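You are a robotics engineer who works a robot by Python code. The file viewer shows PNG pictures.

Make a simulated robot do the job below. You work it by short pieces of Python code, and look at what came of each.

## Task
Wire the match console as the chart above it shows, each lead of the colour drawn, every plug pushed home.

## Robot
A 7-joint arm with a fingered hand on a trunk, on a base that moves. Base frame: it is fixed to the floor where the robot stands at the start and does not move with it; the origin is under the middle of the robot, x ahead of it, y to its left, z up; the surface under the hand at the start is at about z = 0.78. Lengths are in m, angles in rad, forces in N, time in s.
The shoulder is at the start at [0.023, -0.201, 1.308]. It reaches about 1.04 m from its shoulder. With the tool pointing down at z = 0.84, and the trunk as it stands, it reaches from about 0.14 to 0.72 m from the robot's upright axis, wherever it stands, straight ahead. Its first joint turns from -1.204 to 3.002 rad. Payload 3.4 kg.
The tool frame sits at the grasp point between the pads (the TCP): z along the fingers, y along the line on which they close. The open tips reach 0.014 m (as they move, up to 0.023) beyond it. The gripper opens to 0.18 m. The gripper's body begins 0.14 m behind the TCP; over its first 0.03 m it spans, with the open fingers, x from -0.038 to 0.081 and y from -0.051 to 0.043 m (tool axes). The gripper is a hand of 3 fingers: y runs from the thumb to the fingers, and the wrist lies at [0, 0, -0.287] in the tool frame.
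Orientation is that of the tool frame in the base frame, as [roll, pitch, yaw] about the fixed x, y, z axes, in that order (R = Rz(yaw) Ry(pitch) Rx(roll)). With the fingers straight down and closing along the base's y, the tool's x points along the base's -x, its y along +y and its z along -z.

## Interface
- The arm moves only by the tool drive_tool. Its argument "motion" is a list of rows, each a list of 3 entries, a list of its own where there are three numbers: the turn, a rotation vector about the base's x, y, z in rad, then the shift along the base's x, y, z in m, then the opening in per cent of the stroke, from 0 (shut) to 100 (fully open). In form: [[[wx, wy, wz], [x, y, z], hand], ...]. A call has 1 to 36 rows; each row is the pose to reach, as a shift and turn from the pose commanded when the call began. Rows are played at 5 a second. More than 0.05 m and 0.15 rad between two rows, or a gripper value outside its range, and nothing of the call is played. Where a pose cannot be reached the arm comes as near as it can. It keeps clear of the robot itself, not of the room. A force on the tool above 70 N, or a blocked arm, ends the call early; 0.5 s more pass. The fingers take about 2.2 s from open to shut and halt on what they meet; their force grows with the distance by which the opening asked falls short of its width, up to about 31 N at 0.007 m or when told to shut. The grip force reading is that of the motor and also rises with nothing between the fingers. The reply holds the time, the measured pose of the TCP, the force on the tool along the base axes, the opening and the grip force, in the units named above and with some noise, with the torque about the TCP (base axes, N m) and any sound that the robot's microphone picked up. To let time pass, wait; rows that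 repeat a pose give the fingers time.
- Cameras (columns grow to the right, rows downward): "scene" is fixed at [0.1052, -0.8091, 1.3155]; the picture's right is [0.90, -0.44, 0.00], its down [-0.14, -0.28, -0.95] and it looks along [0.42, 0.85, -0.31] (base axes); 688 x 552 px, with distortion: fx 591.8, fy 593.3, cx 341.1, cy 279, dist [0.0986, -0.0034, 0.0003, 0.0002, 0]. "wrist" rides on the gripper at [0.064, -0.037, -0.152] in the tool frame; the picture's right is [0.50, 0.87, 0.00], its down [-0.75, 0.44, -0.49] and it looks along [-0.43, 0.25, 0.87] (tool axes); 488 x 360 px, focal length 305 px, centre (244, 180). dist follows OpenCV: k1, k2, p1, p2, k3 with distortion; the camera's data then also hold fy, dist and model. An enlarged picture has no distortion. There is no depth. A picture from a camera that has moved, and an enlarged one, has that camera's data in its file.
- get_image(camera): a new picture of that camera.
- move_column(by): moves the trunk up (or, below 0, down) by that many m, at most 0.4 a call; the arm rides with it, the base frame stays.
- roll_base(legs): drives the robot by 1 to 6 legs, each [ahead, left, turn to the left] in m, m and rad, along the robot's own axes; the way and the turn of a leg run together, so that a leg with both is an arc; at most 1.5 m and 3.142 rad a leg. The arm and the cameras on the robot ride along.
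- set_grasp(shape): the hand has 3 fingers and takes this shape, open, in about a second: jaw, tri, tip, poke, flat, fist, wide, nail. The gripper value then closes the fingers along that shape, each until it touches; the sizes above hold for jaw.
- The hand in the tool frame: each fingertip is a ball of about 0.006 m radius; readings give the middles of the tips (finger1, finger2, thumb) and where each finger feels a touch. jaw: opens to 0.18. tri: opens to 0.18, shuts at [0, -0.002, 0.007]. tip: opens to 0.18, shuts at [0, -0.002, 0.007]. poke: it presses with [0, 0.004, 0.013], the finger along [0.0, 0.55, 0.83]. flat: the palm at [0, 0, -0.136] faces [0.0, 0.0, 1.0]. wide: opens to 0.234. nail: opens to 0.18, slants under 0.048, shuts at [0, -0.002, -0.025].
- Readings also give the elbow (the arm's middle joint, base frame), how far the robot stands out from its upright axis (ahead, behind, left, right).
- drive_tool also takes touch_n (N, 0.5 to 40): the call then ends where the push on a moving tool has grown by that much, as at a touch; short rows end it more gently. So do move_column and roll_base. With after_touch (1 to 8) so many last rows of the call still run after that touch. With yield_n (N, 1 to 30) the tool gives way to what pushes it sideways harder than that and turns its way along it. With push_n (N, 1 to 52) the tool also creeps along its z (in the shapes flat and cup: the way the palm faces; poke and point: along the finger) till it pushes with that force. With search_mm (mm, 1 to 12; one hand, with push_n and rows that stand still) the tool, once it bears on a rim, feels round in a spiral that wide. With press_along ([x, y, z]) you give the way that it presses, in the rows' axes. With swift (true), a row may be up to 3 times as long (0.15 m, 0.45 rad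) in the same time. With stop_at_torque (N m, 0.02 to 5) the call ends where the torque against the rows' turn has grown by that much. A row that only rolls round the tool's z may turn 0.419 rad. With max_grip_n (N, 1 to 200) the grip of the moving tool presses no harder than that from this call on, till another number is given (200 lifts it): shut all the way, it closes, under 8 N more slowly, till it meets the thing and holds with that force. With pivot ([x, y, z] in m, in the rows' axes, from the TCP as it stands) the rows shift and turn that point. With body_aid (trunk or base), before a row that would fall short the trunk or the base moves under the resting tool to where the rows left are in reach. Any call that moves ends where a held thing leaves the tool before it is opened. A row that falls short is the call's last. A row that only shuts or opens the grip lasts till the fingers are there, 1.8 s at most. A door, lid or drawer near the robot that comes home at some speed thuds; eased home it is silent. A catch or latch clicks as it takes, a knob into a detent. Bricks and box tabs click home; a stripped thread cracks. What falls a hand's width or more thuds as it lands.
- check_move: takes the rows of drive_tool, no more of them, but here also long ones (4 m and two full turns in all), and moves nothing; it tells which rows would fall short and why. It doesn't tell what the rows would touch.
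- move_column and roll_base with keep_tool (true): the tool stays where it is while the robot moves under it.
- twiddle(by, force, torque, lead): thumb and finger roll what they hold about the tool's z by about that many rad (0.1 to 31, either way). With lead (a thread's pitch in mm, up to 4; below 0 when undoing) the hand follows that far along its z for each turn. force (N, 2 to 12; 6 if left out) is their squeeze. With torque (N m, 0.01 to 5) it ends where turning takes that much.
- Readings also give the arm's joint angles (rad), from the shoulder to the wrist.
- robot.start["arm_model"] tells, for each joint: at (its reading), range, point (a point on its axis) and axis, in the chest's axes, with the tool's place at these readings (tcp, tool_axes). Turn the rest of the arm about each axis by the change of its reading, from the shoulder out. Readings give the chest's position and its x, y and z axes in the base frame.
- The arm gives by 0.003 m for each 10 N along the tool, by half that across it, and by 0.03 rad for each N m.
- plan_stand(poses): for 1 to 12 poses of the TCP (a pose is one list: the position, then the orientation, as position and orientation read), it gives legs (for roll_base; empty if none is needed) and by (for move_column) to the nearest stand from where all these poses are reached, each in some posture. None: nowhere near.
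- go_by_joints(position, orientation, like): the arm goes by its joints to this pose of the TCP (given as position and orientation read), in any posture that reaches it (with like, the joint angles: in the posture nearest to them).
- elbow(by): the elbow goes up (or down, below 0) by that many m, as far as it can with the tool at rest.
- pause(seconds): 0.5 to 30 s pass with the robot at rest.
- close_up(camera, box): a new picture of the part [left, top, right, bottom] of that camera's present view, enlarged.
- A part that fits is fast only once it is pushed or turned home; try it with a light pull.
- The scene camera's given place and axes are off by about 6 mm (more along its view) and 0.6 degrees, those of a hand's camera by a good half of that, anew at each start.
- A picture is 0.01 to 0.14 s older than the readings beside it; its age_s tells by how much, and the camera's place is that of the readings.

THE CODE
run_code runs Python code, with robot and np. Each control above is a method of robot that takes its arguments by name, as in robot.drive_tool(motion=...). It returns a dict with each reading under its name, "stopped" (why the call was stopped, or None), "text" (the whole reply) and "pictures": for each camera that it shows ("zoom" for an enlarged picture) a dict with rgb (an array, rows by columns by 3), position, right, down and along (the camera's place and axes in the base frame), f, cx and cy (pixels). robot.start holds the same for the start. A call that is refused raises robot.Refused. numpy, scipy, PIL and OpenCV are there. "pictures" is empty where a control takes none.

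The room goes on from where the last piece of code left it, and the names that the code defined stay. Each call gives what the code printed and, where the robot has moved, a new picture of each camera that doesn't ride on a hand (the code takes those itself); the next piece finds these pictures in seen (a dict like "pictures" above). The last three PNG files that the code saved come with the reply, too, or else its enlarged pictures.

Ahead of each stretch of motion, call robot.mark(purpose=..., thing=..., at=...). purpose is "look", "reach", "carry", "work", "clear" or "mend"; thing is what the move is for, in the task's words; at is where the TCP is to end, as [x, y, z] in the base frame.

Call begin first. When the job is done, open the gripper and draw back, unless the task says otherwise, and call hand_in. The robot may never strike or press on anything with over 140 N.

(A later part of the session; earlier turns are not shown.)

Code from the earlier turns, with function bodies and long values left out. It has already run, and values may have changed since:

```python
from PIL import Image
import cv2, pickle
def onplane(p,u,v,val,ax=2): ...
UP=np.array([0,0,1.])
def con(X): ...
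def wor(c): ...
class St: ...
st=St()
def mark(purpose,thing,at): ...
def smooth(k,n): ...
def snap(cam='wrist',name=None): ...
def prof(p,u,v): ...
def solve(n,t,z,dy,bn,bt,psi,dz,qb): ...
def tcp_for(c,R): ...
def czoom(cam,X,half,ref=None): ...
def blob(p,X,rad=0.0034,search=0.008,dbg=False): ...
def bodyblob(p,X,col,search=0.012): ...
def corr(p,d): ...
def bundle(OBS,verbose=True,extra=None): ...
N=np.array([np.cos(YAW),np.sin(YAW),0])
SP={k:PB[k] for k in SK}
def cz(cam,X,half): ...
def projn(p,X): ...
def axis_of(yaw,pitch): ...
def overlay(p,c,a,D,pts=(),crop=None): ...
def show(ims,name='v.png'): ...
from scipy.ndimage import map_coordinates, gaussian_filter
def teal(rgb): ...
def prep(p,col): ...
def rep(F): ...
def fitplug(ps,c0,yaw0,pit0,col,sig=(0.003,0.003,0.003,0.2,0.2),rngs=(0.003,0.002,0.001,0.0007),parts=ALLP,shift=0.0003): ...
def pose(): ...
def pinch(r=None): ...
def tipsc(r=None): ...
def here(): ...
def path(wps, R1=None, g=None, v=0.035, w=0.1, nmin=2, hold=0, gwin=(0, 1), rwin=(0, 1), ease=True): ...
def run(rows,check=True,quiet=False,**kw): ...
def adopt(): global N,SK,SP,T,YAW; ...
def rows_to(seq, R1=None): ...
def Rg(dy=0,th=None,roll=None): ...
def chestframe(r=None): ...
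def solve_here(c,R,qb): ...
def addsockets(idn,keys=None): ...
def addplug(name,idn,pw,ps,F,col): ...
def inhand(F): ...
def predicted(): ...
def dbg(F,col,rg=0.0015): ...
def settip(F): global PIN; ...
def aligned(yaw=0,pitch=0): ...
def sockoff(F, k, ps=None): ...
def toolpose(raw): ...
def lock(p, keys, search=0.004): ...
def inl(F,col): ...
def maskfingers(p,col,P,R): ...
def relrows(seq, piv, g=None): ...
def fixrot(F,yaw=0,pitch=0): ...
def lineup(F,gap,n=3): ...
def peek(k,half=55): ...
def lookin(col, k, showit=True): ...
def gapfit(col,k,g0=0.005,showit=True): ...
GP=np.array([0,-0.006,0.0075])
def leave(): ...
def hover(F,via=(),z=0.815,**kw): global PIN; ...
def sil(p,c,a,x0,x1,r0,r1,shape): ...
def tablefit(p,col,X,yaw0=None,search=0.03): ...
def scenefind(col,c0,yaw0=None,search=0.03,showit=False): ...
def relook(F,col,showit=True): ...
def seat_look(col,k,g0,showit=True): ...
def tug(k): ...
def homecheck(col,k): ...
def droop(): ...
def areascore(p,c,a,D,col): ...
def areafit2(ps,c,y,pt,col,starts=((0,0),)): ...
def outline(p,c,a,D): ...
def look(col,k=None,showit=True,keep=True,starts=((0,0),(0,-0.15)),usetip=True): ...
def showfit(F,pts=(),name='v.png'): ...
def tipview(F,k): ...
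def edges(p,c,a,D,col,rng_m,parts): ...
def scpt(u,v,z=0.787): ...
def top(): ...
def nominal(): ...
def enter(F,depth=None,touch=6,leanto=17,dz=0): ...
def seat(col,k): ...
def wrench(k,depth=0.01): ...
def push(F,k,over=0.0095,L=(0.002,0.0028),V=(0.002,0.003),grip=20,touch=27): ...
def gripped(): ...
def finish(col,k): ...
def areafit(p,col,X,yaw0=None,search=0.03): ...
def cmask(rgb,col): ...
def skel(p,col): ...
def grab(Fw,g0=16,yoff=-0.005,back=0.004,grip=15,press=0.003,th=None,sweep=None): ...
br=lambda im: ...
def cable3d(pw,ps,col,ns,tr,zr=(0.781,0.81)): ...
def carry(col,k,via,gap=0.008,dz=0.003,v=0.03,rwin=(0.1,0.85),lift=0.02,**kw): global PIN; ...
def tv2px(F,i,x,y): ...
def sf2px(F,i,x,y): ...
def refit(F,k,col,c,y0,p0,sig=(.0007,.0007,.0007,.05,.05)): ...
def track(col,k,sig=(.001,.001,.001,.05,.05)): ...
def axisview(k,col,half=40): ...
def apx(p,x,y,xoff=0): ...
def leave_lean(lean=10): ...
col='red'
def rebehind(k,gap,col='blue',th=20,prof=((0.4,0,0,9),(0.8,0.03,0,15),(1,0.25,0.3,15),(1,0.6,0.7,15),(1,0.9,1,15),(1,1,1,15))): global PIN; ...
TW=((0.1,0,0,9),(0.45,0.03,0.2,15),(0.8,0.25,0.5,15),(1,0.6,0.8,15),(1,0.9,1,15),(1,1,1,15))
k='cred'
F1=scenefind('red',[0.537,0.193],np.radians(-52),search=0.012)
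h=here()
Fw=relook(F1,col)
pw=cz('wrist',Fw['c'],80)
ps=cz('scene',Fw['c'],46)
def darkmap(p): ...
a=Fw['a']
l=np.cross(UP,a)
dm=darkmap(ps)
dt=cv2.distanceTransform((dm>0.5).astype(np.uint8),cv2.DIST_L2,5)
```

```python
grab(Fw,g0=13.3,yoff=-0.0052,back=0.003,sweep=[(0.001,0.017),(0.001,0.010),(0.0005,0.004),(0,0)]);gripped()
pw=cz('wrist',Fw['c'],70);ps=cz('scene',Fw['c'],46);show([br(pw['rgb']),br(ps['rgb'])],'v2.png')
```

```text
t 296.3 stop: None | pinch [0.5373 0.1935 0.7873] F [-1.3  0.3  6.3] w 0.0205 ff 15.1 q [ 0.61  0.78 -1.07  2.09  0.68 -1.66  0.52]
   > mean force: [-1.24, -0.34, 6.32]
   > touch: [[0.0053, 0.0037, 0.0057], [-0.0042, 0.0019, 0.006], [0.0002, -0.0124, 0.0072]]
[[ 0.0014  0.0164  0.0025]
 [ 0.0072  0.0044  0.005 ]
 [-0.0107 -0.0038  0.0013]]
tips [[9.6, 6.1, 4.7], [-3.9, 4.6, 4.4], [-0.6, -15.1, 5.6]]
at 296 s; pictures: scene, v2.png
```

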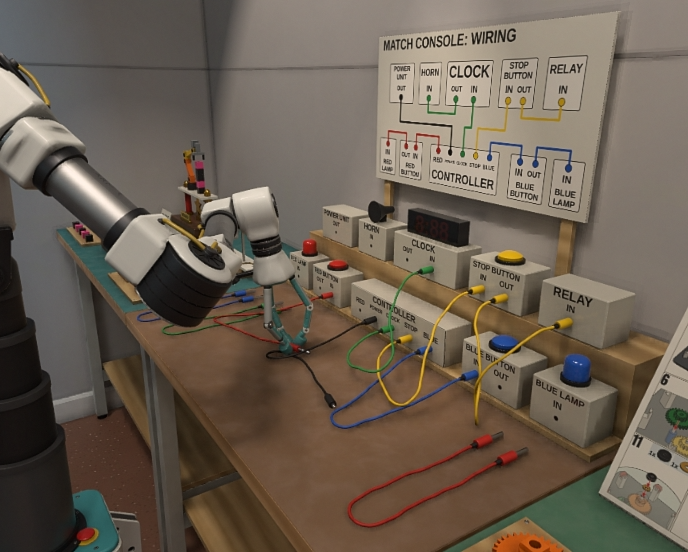

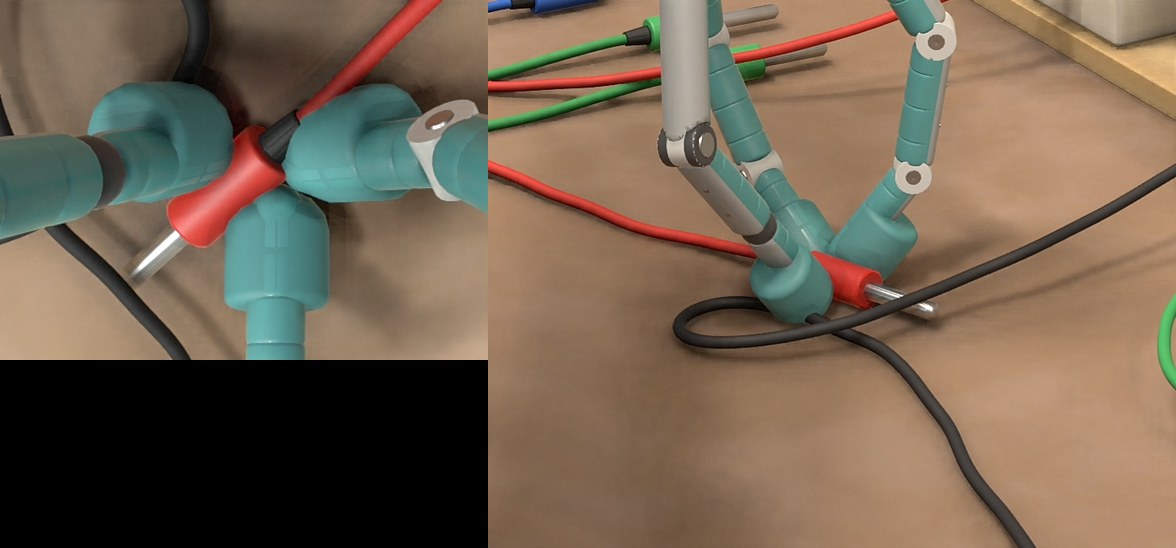

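```python
st.ch=np.array([-0.008,-0.0045,0.010]);st.ah=np.array([-0.95,-0.24,0.17]);st.ah/=np.linalg.norm(st.ah)
F=look(col,None,starts=((0,0),(0,-0.1)))
```

```text
area [0.5405 0.1885 0.7875] yaw -69.8 pitch -0.3 score 1.25
c [0.5406 0.1882 0.787 ] yaw -69.3 pitch -0.1 n [42, 28] sd [0.39 0.48 0.41] [0.3 0.5] res 0.07 sh [ 0.  -0.2  0.  -0.1]
inl [42, 29] in hand [-6.2 -5.6  7.9] [-0.963 -0.22   0.157] lean 9.0
at 296 s; pictures: v.png
```

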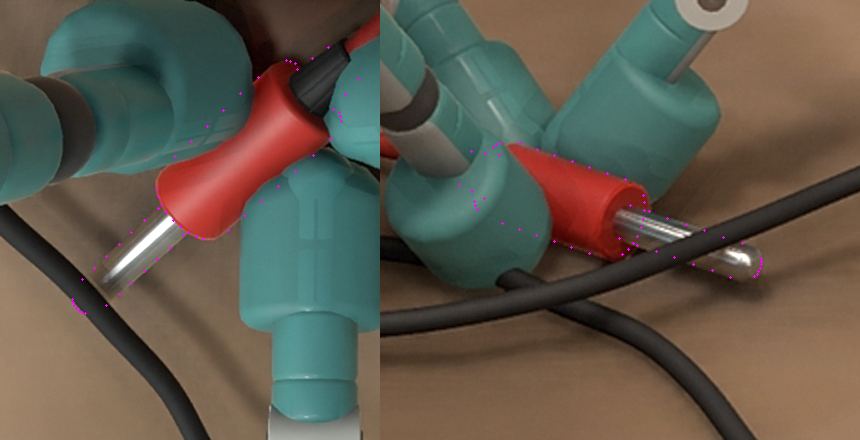

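```python
mark('carry','red lead, second plug to the controller RED socket',SP[k]-0.055*N)
st.ch=np.array([-0.007,-0.0046,0.010]);st.ah=np.array([-0.94,-0.26,0.22]);st.ah/=np.linalg.norm(st.ah)
PIN=st.ch+st.ah*0.044;h=here();ac=con(F['a'])
carry(col,k,[h-0.016*ac+[0,0,0.004],h-0.026*ac+[0.003,0,0.025],[0.60,0.21,0.835],[0.66,0.222,0.832]],gap=0.009,rwin=(0.2,0.8),v=0.025,lift=0)
F=look(col,k,starts=((0,0),(0,-0.15),(0,0.08)))
```

```text
t 301.1 stop: None | pinch [0.7226 0.221  0.8169] F [-0.3 -0.8 -0.3] w 0.0181 ff 10.8 q [ 0.91  0.76 -1.16  1.78  0.99 -1.34 -0.87]
   > touch: [[0.0053, 0.0044, 0.0064], [-0.0023, 0.0037, 0.0058], [-0.0008, -0.0108, 0.0067]]
lock [1.5 1.1] [-0.1  0.1]
area [0.6788 0.2193 0.816 ] yaw -3.3 pitch 1.3 score 0.91
c [0.679  0.2191 0.8163] yaw -1.4 pitch 0.6 n [53, 21] sd [0.23 0.22 0.28] [0.3 0.4] res 0.04 sh [ 0. -0.  0.  0.]
inl [53, 21] in hand [-7.  -5.3 10.5] [-0.939 -0.276  0.206] lean 11.9
socket - tip (mm) [8.5 4.  0.8]
at 301 s; pictures: scene, v.png
```

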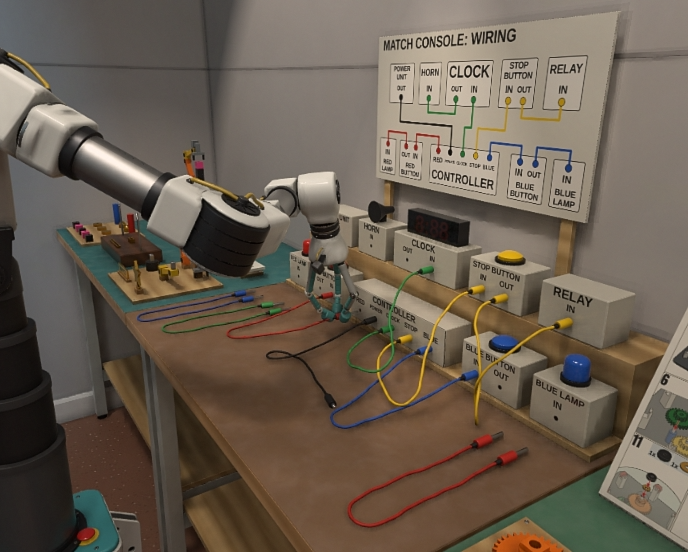

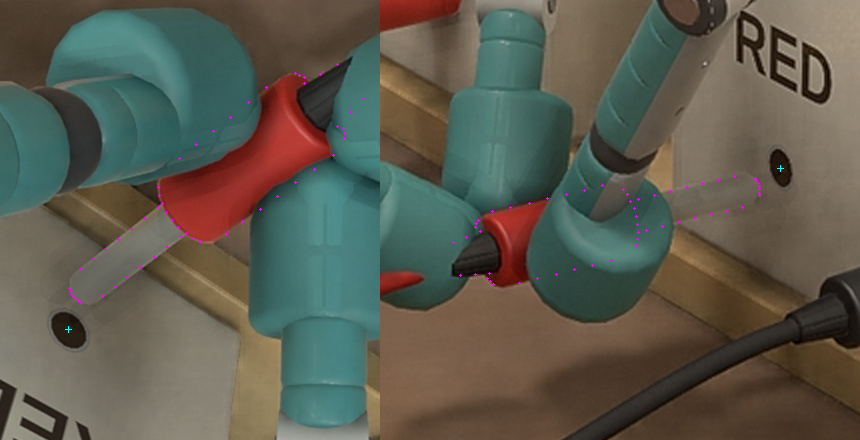

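```python
run(lineup(F,0.006,2),check=False);F=look(col,k,starts=((0,0),));tipview(F,k)
```

```text
t 301.8 stop: None | pinch [0.7241 0.2255 0.8174] F [-0.1  0.1 -0.5] w 0.0181 ff 10.2 q [ 0.92  0.75 -1.16  1.76  1.01 -1.34 -0.92]
   > touch: [[0.0053, 0.0043, 0.0061], [-0.0018, 0.0028, 0.0058], [-0.0013, -0.0112, 0.0075]]
lock [1.7 1.1] [-0.1  0. ]
area [0.6805 0.222  0.8173] yaw -1.1 pitch 0.1 score 1.00
c [0.681  0.2219 0.8174] yaw 0.3 pitch 0.1 n [51, 21] sd [0.24 0.22 0.29] [0.3 0.4] res 0.04 sh [ 0. -0.  0. -0.]
inl [51, 21] in hand [-7.3 -5.2 11.1] [-0.939 -0.276  0.204] lean 11.8
socket - tip (mm) [ 6.5 -0.1  0. ]
at 302 s; pictures: scene, v.png, v2.png
```

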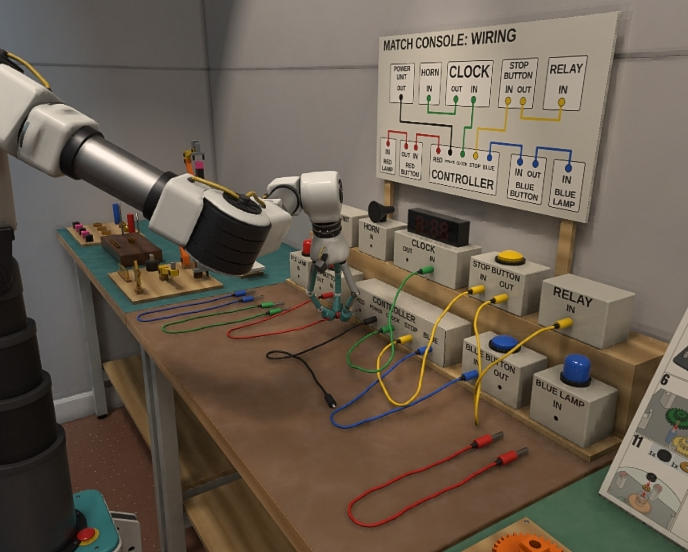

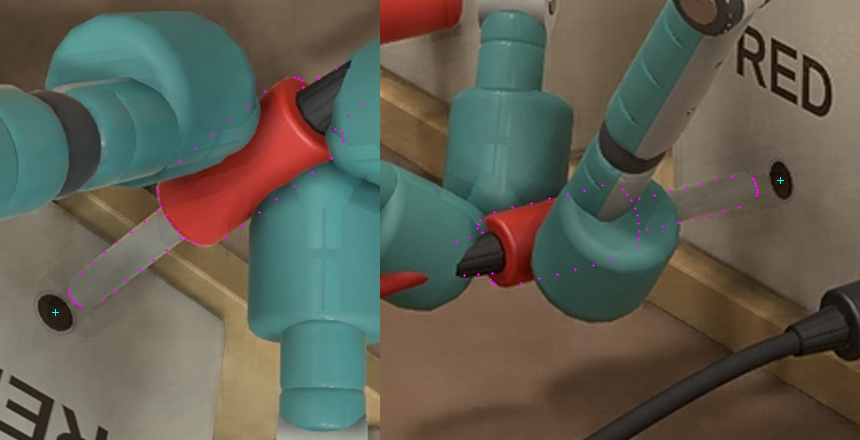

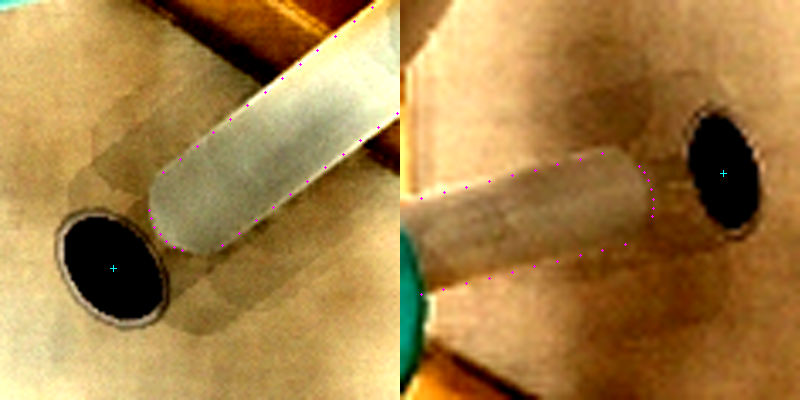

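```python
mark('work','red lead plug into the controller RED socket',SP[k]-0.036*N)
r=enter(F,dz=-0.0003,leanto=12,depth=0.0145);wrench(k);Fi=lookin(col,k)
assert r['stopped'] is None and Fi['gap']<0.021
rebehind(k,Fi['gap'],col,th=22,prof=TW);F=seat_look(col,k,Fi['gap'])
```

```text
t 304.0 stop: None | pinch [0.7435 0.2254 0.8178] F [-4.3 -0.6 -0.6] w 0.0176 ff 14.9 q [ 0.95  0.71 -1.16  1.68  1.03 -1.35 -0.96]
   > touch: [[0.0049, 0.0053, 0.0059], [-0.0021, 0.0028, 0.0073], [-0.0008, -0.0099, 0.0072]]
F [-4.3 -0.6 -0.6] M at socket [ 0.017 -0.043  0.036]
c [0.6997 0.2223 0.8177] yaw -1.0 pitch -0.9 n [17, 3] sd [0.53 0.44 0.36] [0.9 1.3] res 0.04 sh [-0.4 -1.   0.  -0. ]
gap to face 17.8 mm in hand [-6.6 -4.8 10.5] lean 12.2
t 305.7 stop: None | pinch [0.6718 0.2225 0.8175] F [-0.1  0.5 -0.3] w 0.0283 ff 0.0 q [ 0.84  0.74 -1.21  1.88  0.67 -1.38 -0.48]
c [0.7004 0.2226 0.8166] yaw -0.2 pitch 1.0 n [28, 22] sd [0.57 0.68 0.4 ] [0.4 0.7] res 0.02 sh [-1.2 -0.5 -0.  -0. ]
gap 17.1 [28, 22] sleeve - tips (mm) [10.9  1.7 -1. ]
at 306 s; pictures: scene, v.png
```

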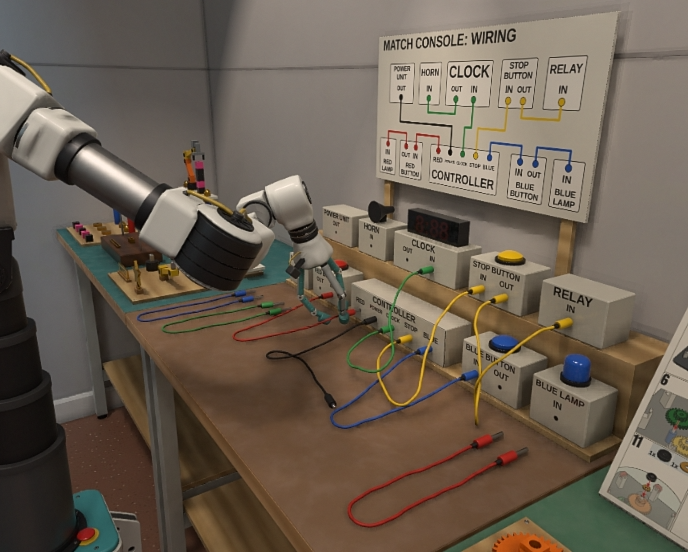

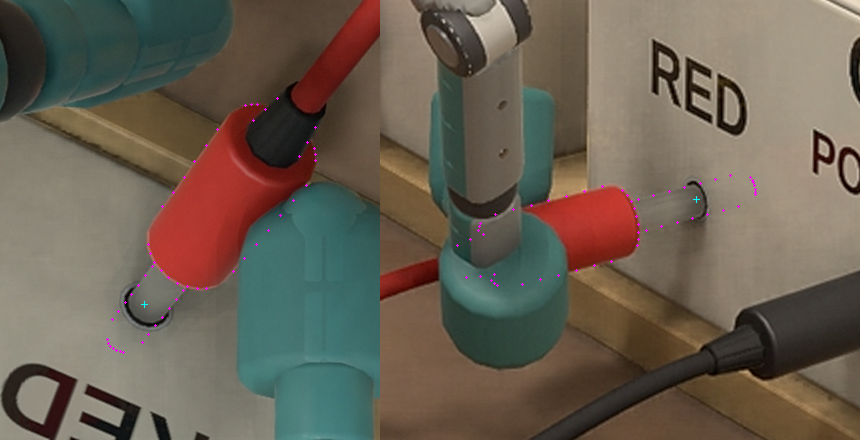

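```python
F['off'][2]-=0.0005
ok=push(F,k,over=0.009,L=(0.0015,0.0022),V=(0.002,0.003));print(ok);homecheck(col,k);axisview(k,col)
if ok: finish(col,k);top()
```

```text
t 309.4 stop: stopped in row 15: the force on the tool changed by as much as was asked; the commanded pose now lies on the row's line, as far along as the tool got | pinch [0.6961 0.2238 0.8161] F [-10.2  -0.9   2.3] w 0.0113 ff 20.1 q [ 0.88  0.69 -1.2   1.77  0.71 -1.38 -0.53]
   > touch: [-, -, [-0.0005, -0.0059, 0.0062]]
   > heard: snap
   > stopped in row 15: the force on the tool changed by as much as was asked; the commanded pose now lies on the row's line, as far along as the tool got
[-36.6828  -5.6678   1.2955]
F [-10.2  -0.9   2.3] M at socket [0.006 0.087 0.027]
True
cred gap -0.2 +- 0.3 23
t 310.3 stop: None | pinch [0.6938 0.2234 0.8172] F [ 2.3 -0.7  3.4] w 0.0111 ff 19.8 q [ 0.87  0.7  -1.2   1.79  0.7  -1.37 -0.52]
   > touch: [-, -, [-0.0002, -0.005, 0.0061]]
F [ 2.3 -0.7  3.4] M at socket [0.034 0.182 0.02 ]
t 312.0 stop: None | pinch [0.6855 0.2225 0.8196] F [0.1 0.4 0.3] w 0.0331 ff 0.1 q [ 0.86  0.71 -1.2   1.82  0.7  -1.38 -0.5 ]
cred gap -0.4 +- 0.3 26
at 312 s; pictures: scene, v.png, top.png
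```

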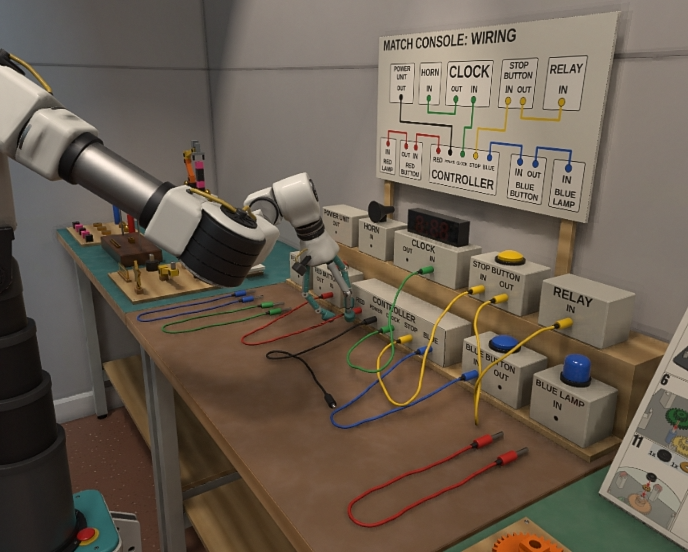

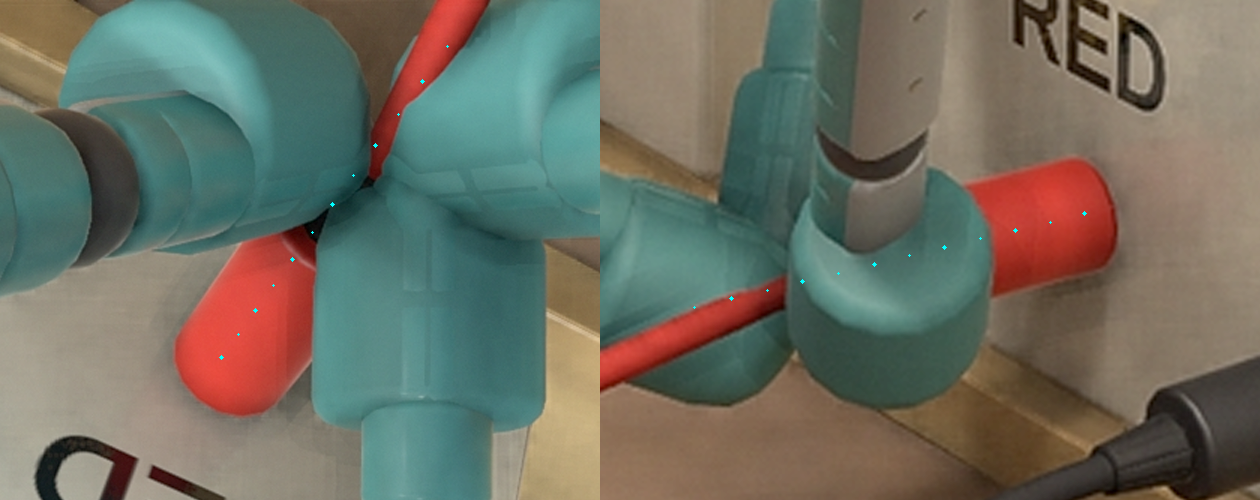

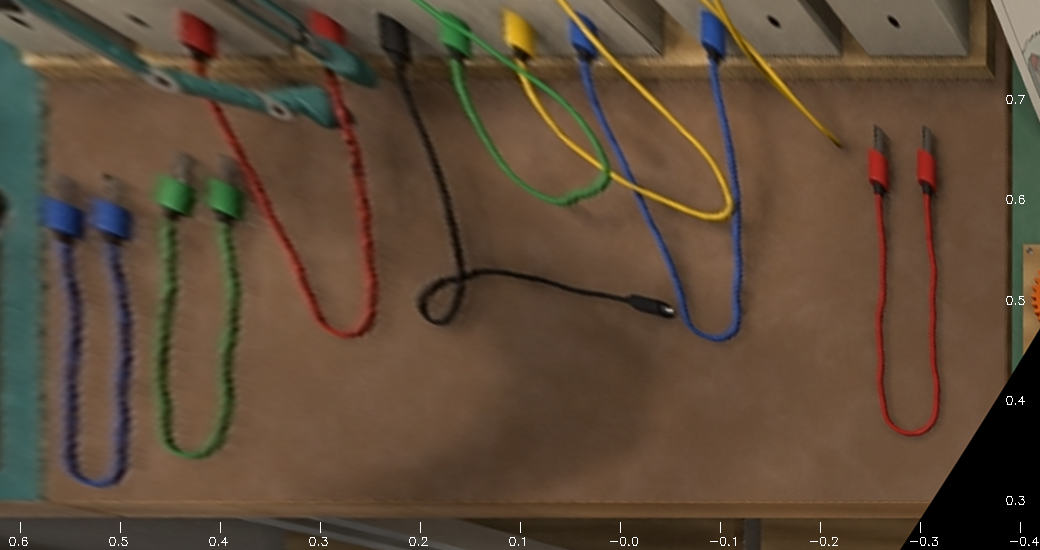

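```python
col='green';k='clko'
F1=scenefind('green',[0.600,0.386],0.0,search=0.012);print(con(F1['c']),np.degrees(F1['yaw']))
mark('reach','green lead, first plug',F1['c'])
PIN=GP.copy();h=here()
hover(F1,via=[h+[-0.018,0,0.035],[0.62,0.32,0.875]],rwin=(0.15,0.85))
Fw=relook(F1,col)
```

```text
c [0.5978 0.3864 0.787 ] yaw -2.0 pitch -0.6 n [61] sd [0.25 0.43 0.18] [0.8 0.4] res 0.03 sh [-0. -0.]
  area score 0.64 inl [58] edge-area (mm) [ 0.6 -0.3 -0. ] -0.4 deg
[0.5978 0.3864 0.787 ] -1.9899289450716384
t 314.6 stop: None | pinch [0.5947 0.3887 0.8162] F [0.8 0.2 0.2] w 0.0326 ff 0.0 q [ 0.86  0.45 -1.22  1.87  0.81 -1.59 -0.28]
c [0.5986 0.3887 0.787 ] yaw -3.1 pitch -0.6 n [70] sd [0.2  0.07 0.2 ] [0.2 0.5] res 0.02 sh [ 0. -0.]
  area score 1.01 inl [70] edge-area (mm) [ 0.4 -0.2  0. ] -1.1 deg
wrist - scene (mm) [0.8 2.3 0. ]
at 315 s; pictures: scene, v.png
```

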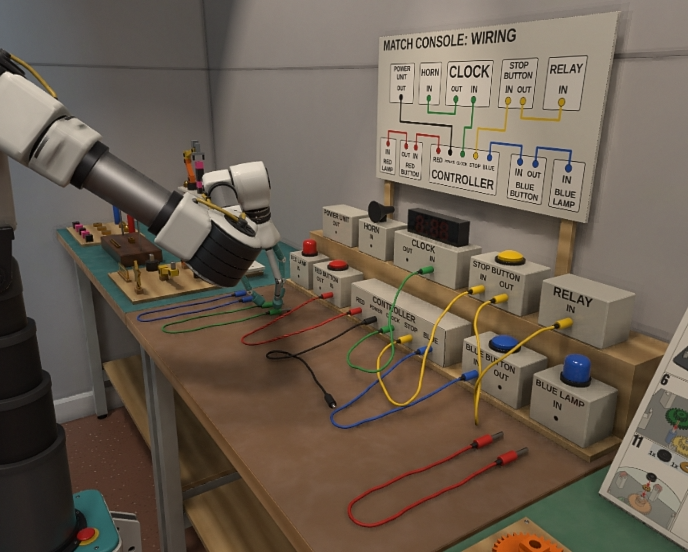

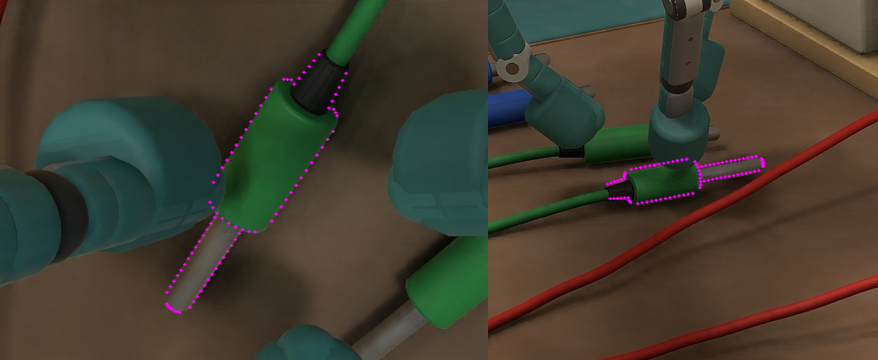

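```python
def afterpick(col):
    f=np.array(st.r['fingertips']);gripped()
    if f[0,0]>0.0075: st.ch=np.array([-0.0065,-0.005,0.009]);st.ah=np.array([-0.97,-0.18,0.16]);st.ah/=np.linalg.norm(st.ah)
    F=look(col,None,starts=((0,0),(-0.15,0),(0.15,0)))
    if st.ah[1]<-0.09: st.ch=np.array([-0.007,-0.005,0.0105]);st.ah=np.array([-0.939,-0.276,0.21])
    else: st.ch=st.ch+[0,0,0.001];st.ah=st.ah+[0,0,0.02]
    st.ah/=np.linalg.norm(st.ah);return F
grab(Fw,back=0.0028);F=afterpick(col)
```

```text
t 317.2 stop: None | pinch [0.5953 0.3863 0.7868] F [ 0.8 -1.5  6.6] w 0.0229 ff 14.7 q [ 0.83  0.44 -1.24  1.82  0.76 -1.54 -0.27]
   > mean force: [0.04, -1.06, 5.37]
   > touch: [[0.003, 0.0046, 0.0049], [-0.0029, 0.0032, 0.0043], [-0.0002, -0.0116, 0.0061]]
[[-0.0073  0.0094  0.0031]
 [ 0.0007  0.0094  0.0063]
 [-0.0042 -0.0115  0.0017]]
tips [[4.2, 5.8, 4.5], [-4.2, 6.6, 2.8], [-0.1, -14.9, 4.6]]
area [0.5986 0.3882 0.7859] yaw -2.4 pitch -7.8 score 0.92
c [0.5991 0.388  0.785 ] yaw -1.2 pitch -7.6 n [32, 14] sd [0.46 0.55 0.45] [0.4 0.7] res 0.07 sh [ 0.2 -1.4  0.  -0.3]
inl [32, 15] in hand [-4.1 -4.1  9.9] [-0.952  0.021  0.305] lean 17.8
at 317 s; pictures: scene, v.png
```

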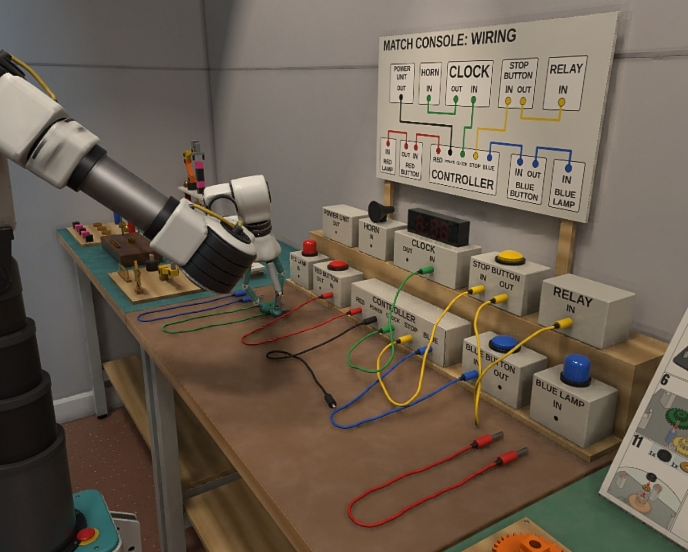

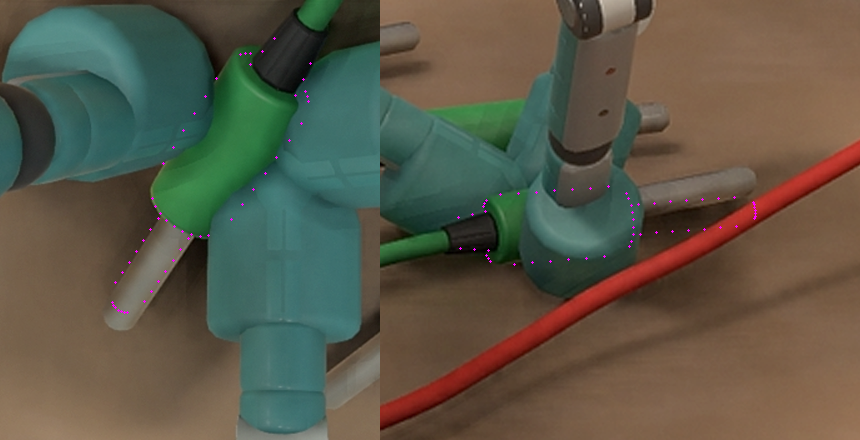

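```python
nominal();st.ch=np.array([-0.0035,-0.004,0.009])
mark('carry','green lead, first plug to the clock OUT socket',SP[k]-0.055*N)
carry(col,k,[[0.645,0.34,0.88],[0.69,0.22,0.955],[0.75,0.158,0.957]],gap=0.009,v=0.033)
F=look(col,k,starts=((0,0),(0,-0.15),(0,0.08)))
```

```text
t 320.8 stop: None | pinch [0.7977 0.1535 0.9422] F [-0.3 -0.1  0.2] w 0.0206 ff 10.2 q [ 1.13  0.66 -0.99  1.48  1.14 -1.62 -0.89]
   > touch: [-, -, [0.0001, -0.0109, 0.0072]]
lock [ 2.  -0.1] [-0.1  0. ]
area [0.7523 0.1515 0.9412] yaw -0.9 pitch 3.1 score 1.16
c [0.7528 0.1515 0.9409] yaw -1.3 pitch 4.9 n [48, 19] sd [0.22 0.2  0.25] [0.3 0.4] res 0.08 sh [ 0. -0.  0. -0.]
inl [48, 18] in hand [-2.4 -3.8  9.2] [-0.997 -0.022  0.078] lean 4.5
socket - tip (mm) [ 9.   1.8 -2.3]
at 321 s; pictures: scene, v.png
```

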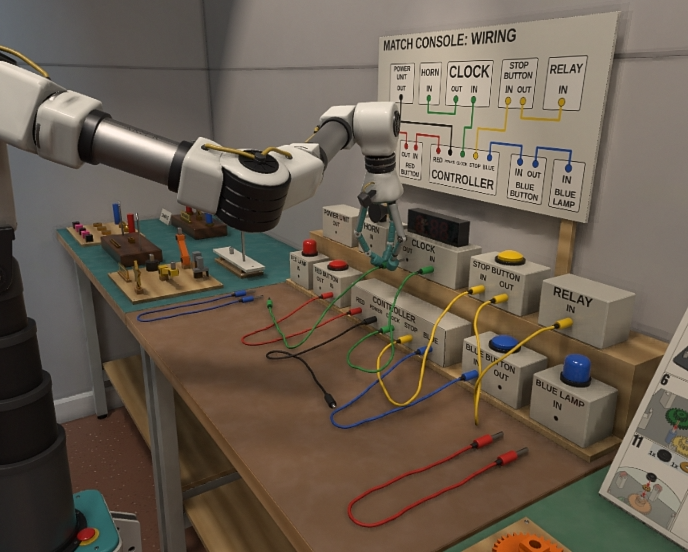

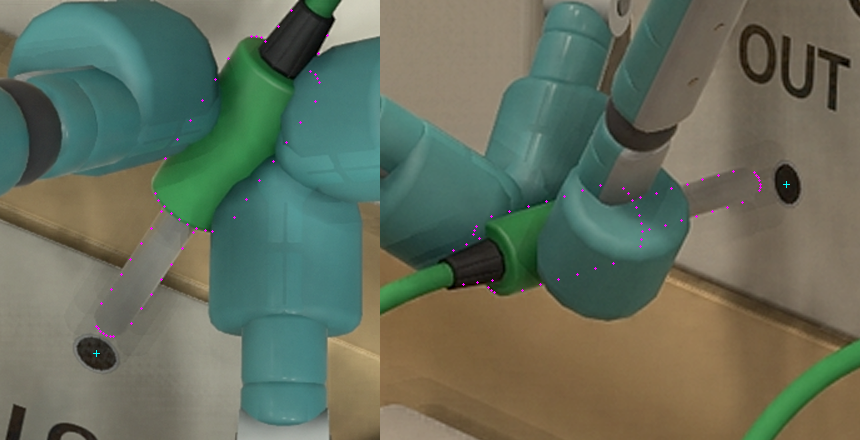

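```python
run(lineup(F,0.0065,2),check=False);F=look(col,k,starts=((0,0),));tipview(F,k)
```

```text
t 321.6 stop: None | pinch [0.7991 0.1543 0.9395] F [-0.3 -0.6 -0.5] w 0.0206 ff 10.8 q [ 1.18  0.6  -1.    1.34  1.2  -1.68 -0.97]
   > touch: [-, -, [0.0003, -0.0114, 0.0071]]
lock [1.3 1. ] [-0.1  0. ]
area [0.7547 0.1528 0.9432] yaw 0.8 pitch -1.7 score 1.20
c [0.7551 0.1528 0.9427] yaw -0.1 pitch -0.0 n [48, 14] sd [0.21 0.2  0.26] [0.3 0.4] res 0.08 sh [ 0.  -0.   0.1 -0. ]
inl [48, 14] in hand [-2.3 -3.8  9.2] [-0.997 -0.026  0.074] lean 4.3
socket - tip (mm) [ 6.5 -0.4 -0.3]
at 322 s; pictures: scene, v.png, v2.png
```

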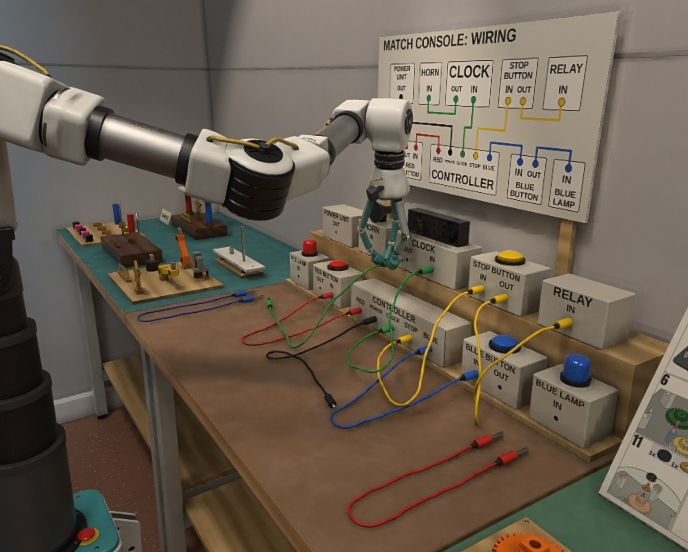

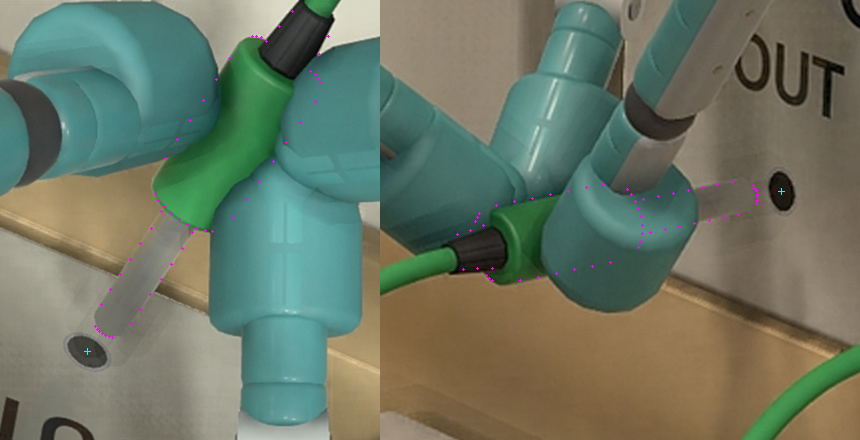

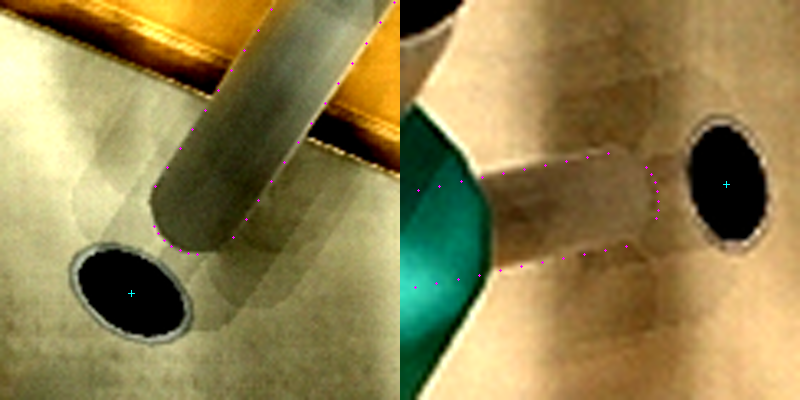

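```python
mark('work','green lead plug into the clock OUT socket',SP[k]-0.036*N)
r=enter(F,dz=-0.0003,leanto=15);wrench(k);Fi=lookin(col,k)
```

```text
t 323.8 stop: None | pinch [0.8186 0.1538 0.9466] F [-4.4  0.4 -0.2] w 0.0198 ff 14.6 q [ 1.11  0.67 -0.99  1.5   1.08 -1.53 -0.92]
   > touch: [-, [-0.002, 0.0038, 0.008], [-0.0001, -0.0109, 0.0063]]
F [-4.4  0.4 -0.2] M at socket [-0.025  0.03  -0.044]
c [0.7734 0.1521 0.9416] yaw -1.3 pitch 1.8 n [12, 4] sd [1.17 0.44 0.35] [1.2 1.4] res 0.09 sh [-0.7 -0.6 -0.1 -0.4]
gap to face 18.2 mm in hand [-1.6 -3.8 11.2] lean 13.1
at 324 s; pictures: scene, v.png
```

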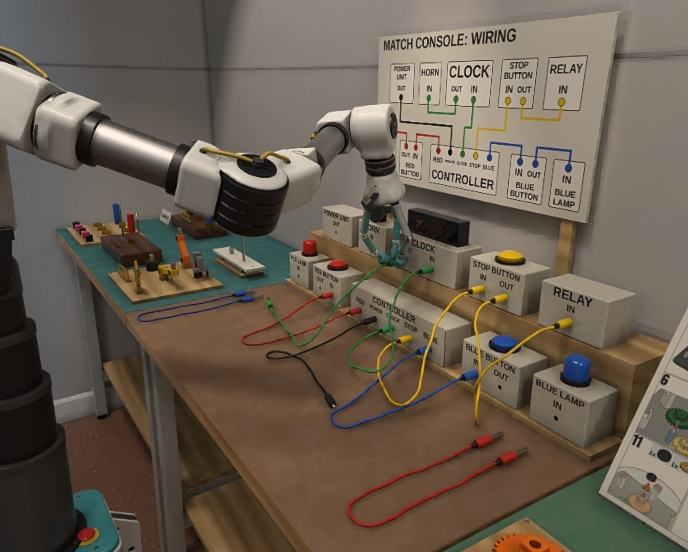

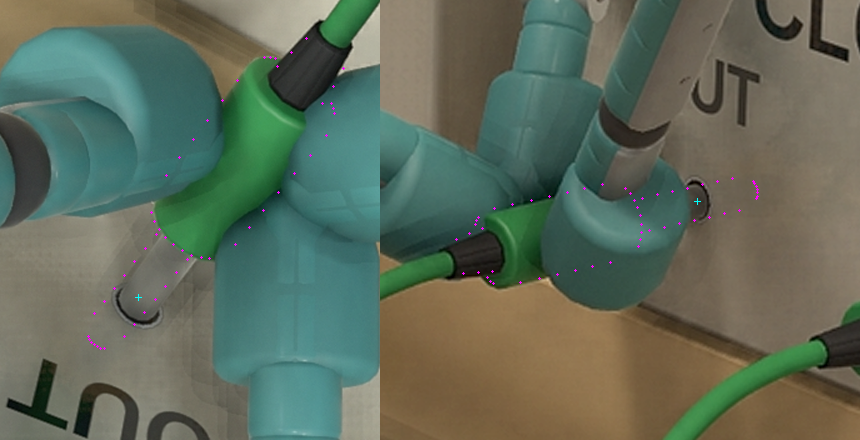

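```python
rebehind(k,Fi['gap'],col,th=22);F=seat_look(col,k,Fi['gap'])
```

```text
t 326.4 stop: None | pinch [0.7449 0.1529 0.9414] F [ 0.2 -0.8  0.8] w 0.0276 ff 0.1 q [ 1.01  0.76 -1.02  1.75  0.9  -1.51 -0.74]
c [0.7728 0.1525 0.9413] yaw -0.1 pitch 0.7 n [32, 17] sd [0.65 0.69 0.38] [0.4 0.8] res 0.04 sh [-0.  -0.8  0.  -0.1]
gap 18.8 [32, 17] sleeve - tips (mm) [ 9.3  0.4 -0.8]
at 326 s; pictures: scene, v.png
```

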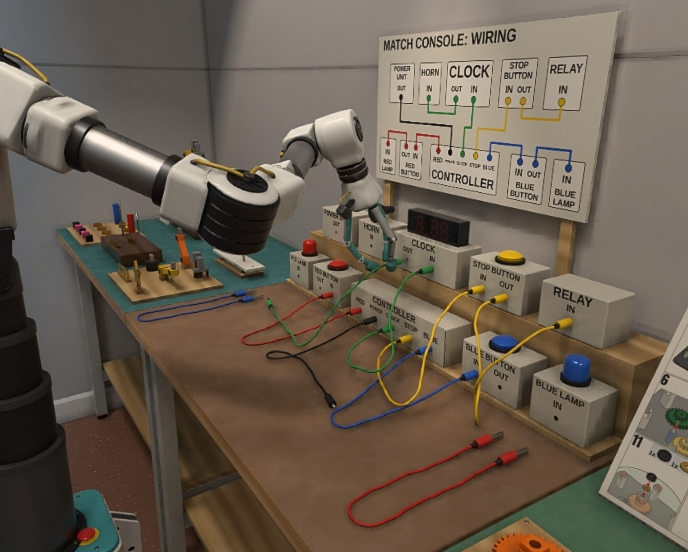

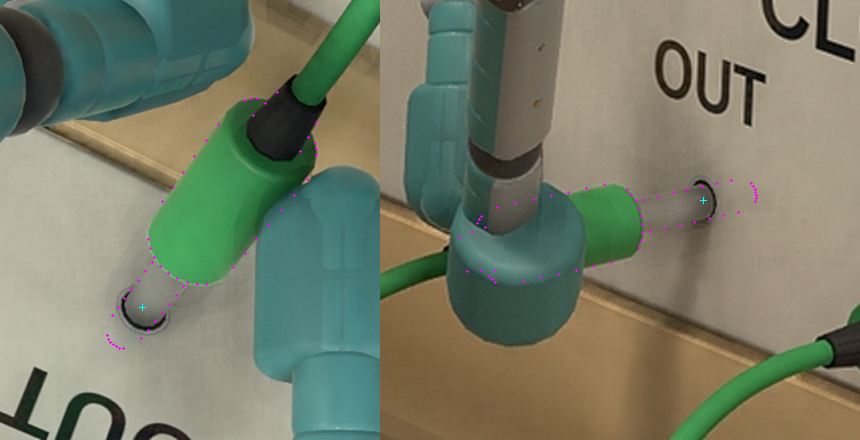

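```python
F['off'][2]-=0.0008
ok=push(F,k,over=0.0085,L=(0.002,0.0025),V=(0.002,0.003));print(ok);homecheck(col,k);axisview(k,col)
if ok:
    finish(col,k);top();ps=cz('scene',wor([0.6,0.40,0.787]),46);Image.fromarray(br(ps['rgb'])).save('z.png')
```

```text
t 330.5 stop: stopped in row 16: the force on the tool changed by as much as was asked; the commanded pose now lies on the row's line, as far along as the tool got | pinch [0.7711 0.1541 0.9405] F [-10.6  -0.6   3.7] w 0.0097 ff 20.4 q [ 1.06  0.69 -1.03  1.61  0.91 -1.51 -0.79]
   > touch: [-, -, [-0.0005, -0.0054, 0.0069]]
   > heard: snap
   > stopped in row 16: the force on the tool changed by as much as was asked; the commanded pose now lies on the row's line, as far along as the tool got
[-35.1981  -5.1404  -0.8591]
F [-10.6  -0.6   3.7] M at socket [ 0.011  0.17  -0.005]
True
clko gap -0.3 +- 0.3 18
t 331.5 stop: None | pinch [0.7676 0.1537 0.9415] F [ 0.4 -0.5  4.5] w 0.0097 ff 20.1 q [ 1.05  0.7  -1.02  1.64  0.9  -1.51 -0.78]
   > touch: [-, -, [0.0, -0.0041, 0.0068]]
F [ 0.4 -0.5  4.5] M at socket [-0.003  0.246 -0.026]
t 333.9 stop: None | pinch [0.7609 0.1526 0.9439] F [-0.4 -1.3  0.5] w 0.0315 ff 0.0 q [ 1.04  0.72 -1.02  1.68  0.91 -1.52 -0.77]
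clko gap -0.4 +- 0.3 17
at 334 s; pictures: scene, v.png, top.png, z.png
```

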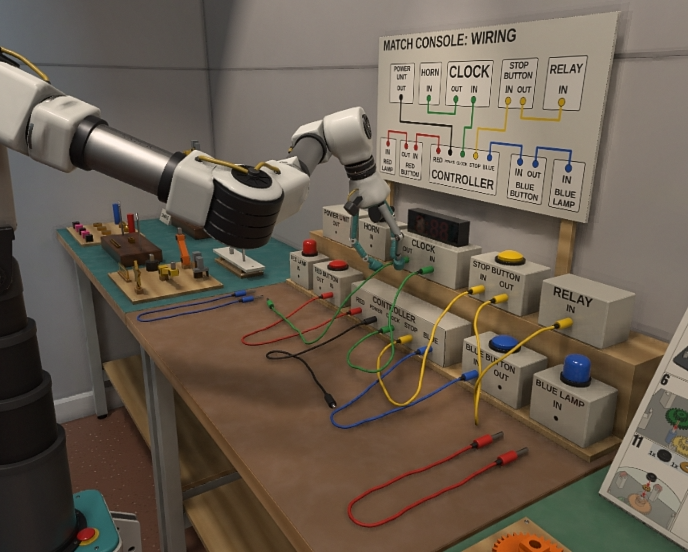

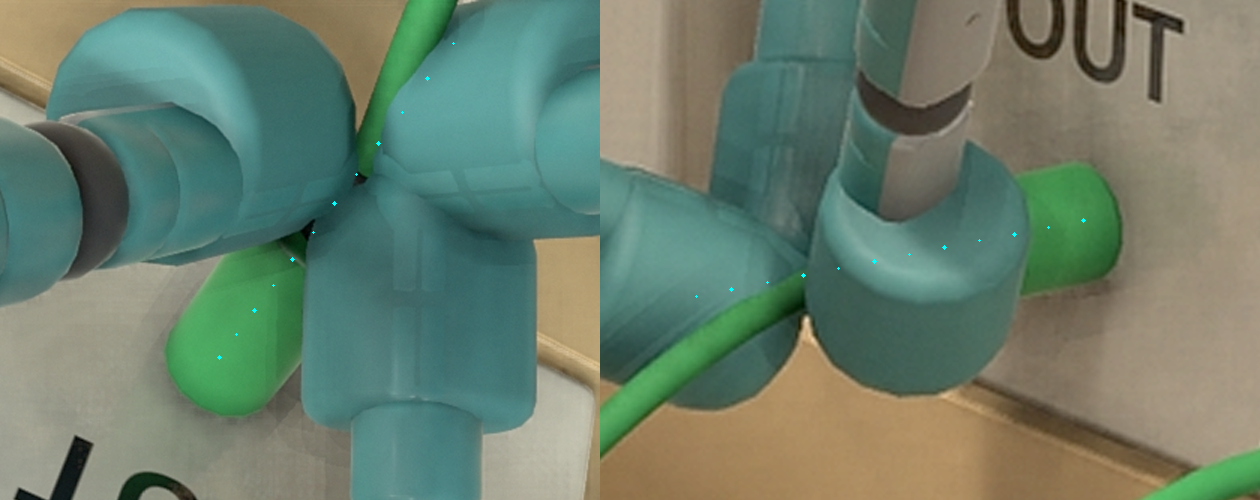

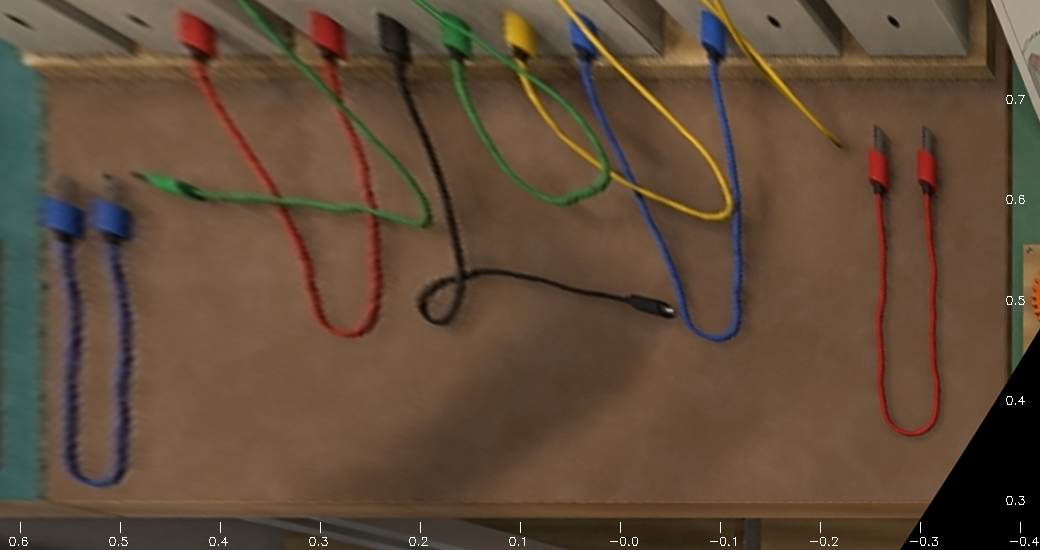

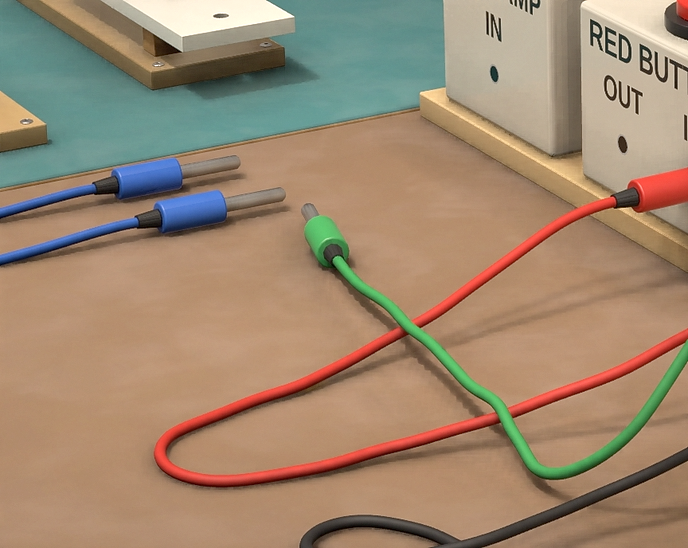

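```python
k='horn'
F1=scenefind('green',[0.61,0.435],np.radians(70),search=0.02)
F1=fitplug([cz('scene',F1['c'],46)],F1['c']+[0,0,0.001],F1['yaw'],-0.07,col,sig=(.003,.003,.0003,.15,.03),shift=1e-6,rngs=(0.003,0.0015,0.001,0.0007));rep(F1);showfit(F1)
assert abs(con(F1['c'])[0]-0.61)<0.015 and abs(np.degrees(F1['yaw'])-70)<15
def relook2(F1,col):
    raw=robot.get_image(camera='wrist')['pictures']['wrist'];P,R=toolpose(raw)
    pw=cz('wrist',F1['c']+0.008*F1['a'],55);ps=cz('scene',F1['c']+0.008*F1['a'],46)
    c,y,f=areafit(pw,col,F1['c'],F1['yaw'],0.012);c[2]=F1['c'][2]
    for q in (pw,ps): maskfingers(q,col,P,R)
    Fw=fitplug([pw,ps],c,y,F1['pitch'],col,sig=(.003,.003,.0005,.1,.04),shift=np.array([1e-5,1e-5,.002,.002]),rngs=(0.003,0.0015,0.001,0.0007));rep(Fw);showfit(Fw);Fw['P'],Fw['R']=P,R
    return Fw
mark('reach','green lead, second plug',F1['c'])
PIN=GP.copy();h=here()
hover(F1,via=[h+[-0.014,0,0.035],[0.69,0.27,0.98],[0.625,0.40,0.91]],rwin=(0.15,0.8))
Fw=relook2(F1,col)
```

```text
c [0.6109 0.4366 0.7869] yaw 72.3 pitch -0.0 n [47] sd [0.24 0.54 0.18] [0.3 0.4] res 0.19 sh [-0. -0.]
  area score 0.39 inl [46] edge-area (mm) [-0.3 -1.1 -0.1] -0.5 deg
c [0.6099 0.4349 0.7878] yaw 74.3 pitch -1.6 n [76] sd [0.35 0.77 0.29] [0.2 0.3] res 0.04 sh [-0. -0.]
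t 338.7 stop: None | pinch [0.6096 0.4335 0.8157] F [ 0.5 -0.3  0.3] w 0.0314 ff 0.0 q [ 1.01  0.38 -1.26  1.63  1.16 -1.51 -1.7 ]
c [0.6096 0.4379 0.7876] yaw 74.3 pitch -1.5 n [71, 46] sd [0.08 0.33 0.45] [0.1 0.3] res 0.06 sh [-0.   0.  -1.6 -0.7]
at 339 s; pictures: scene, v.png
```

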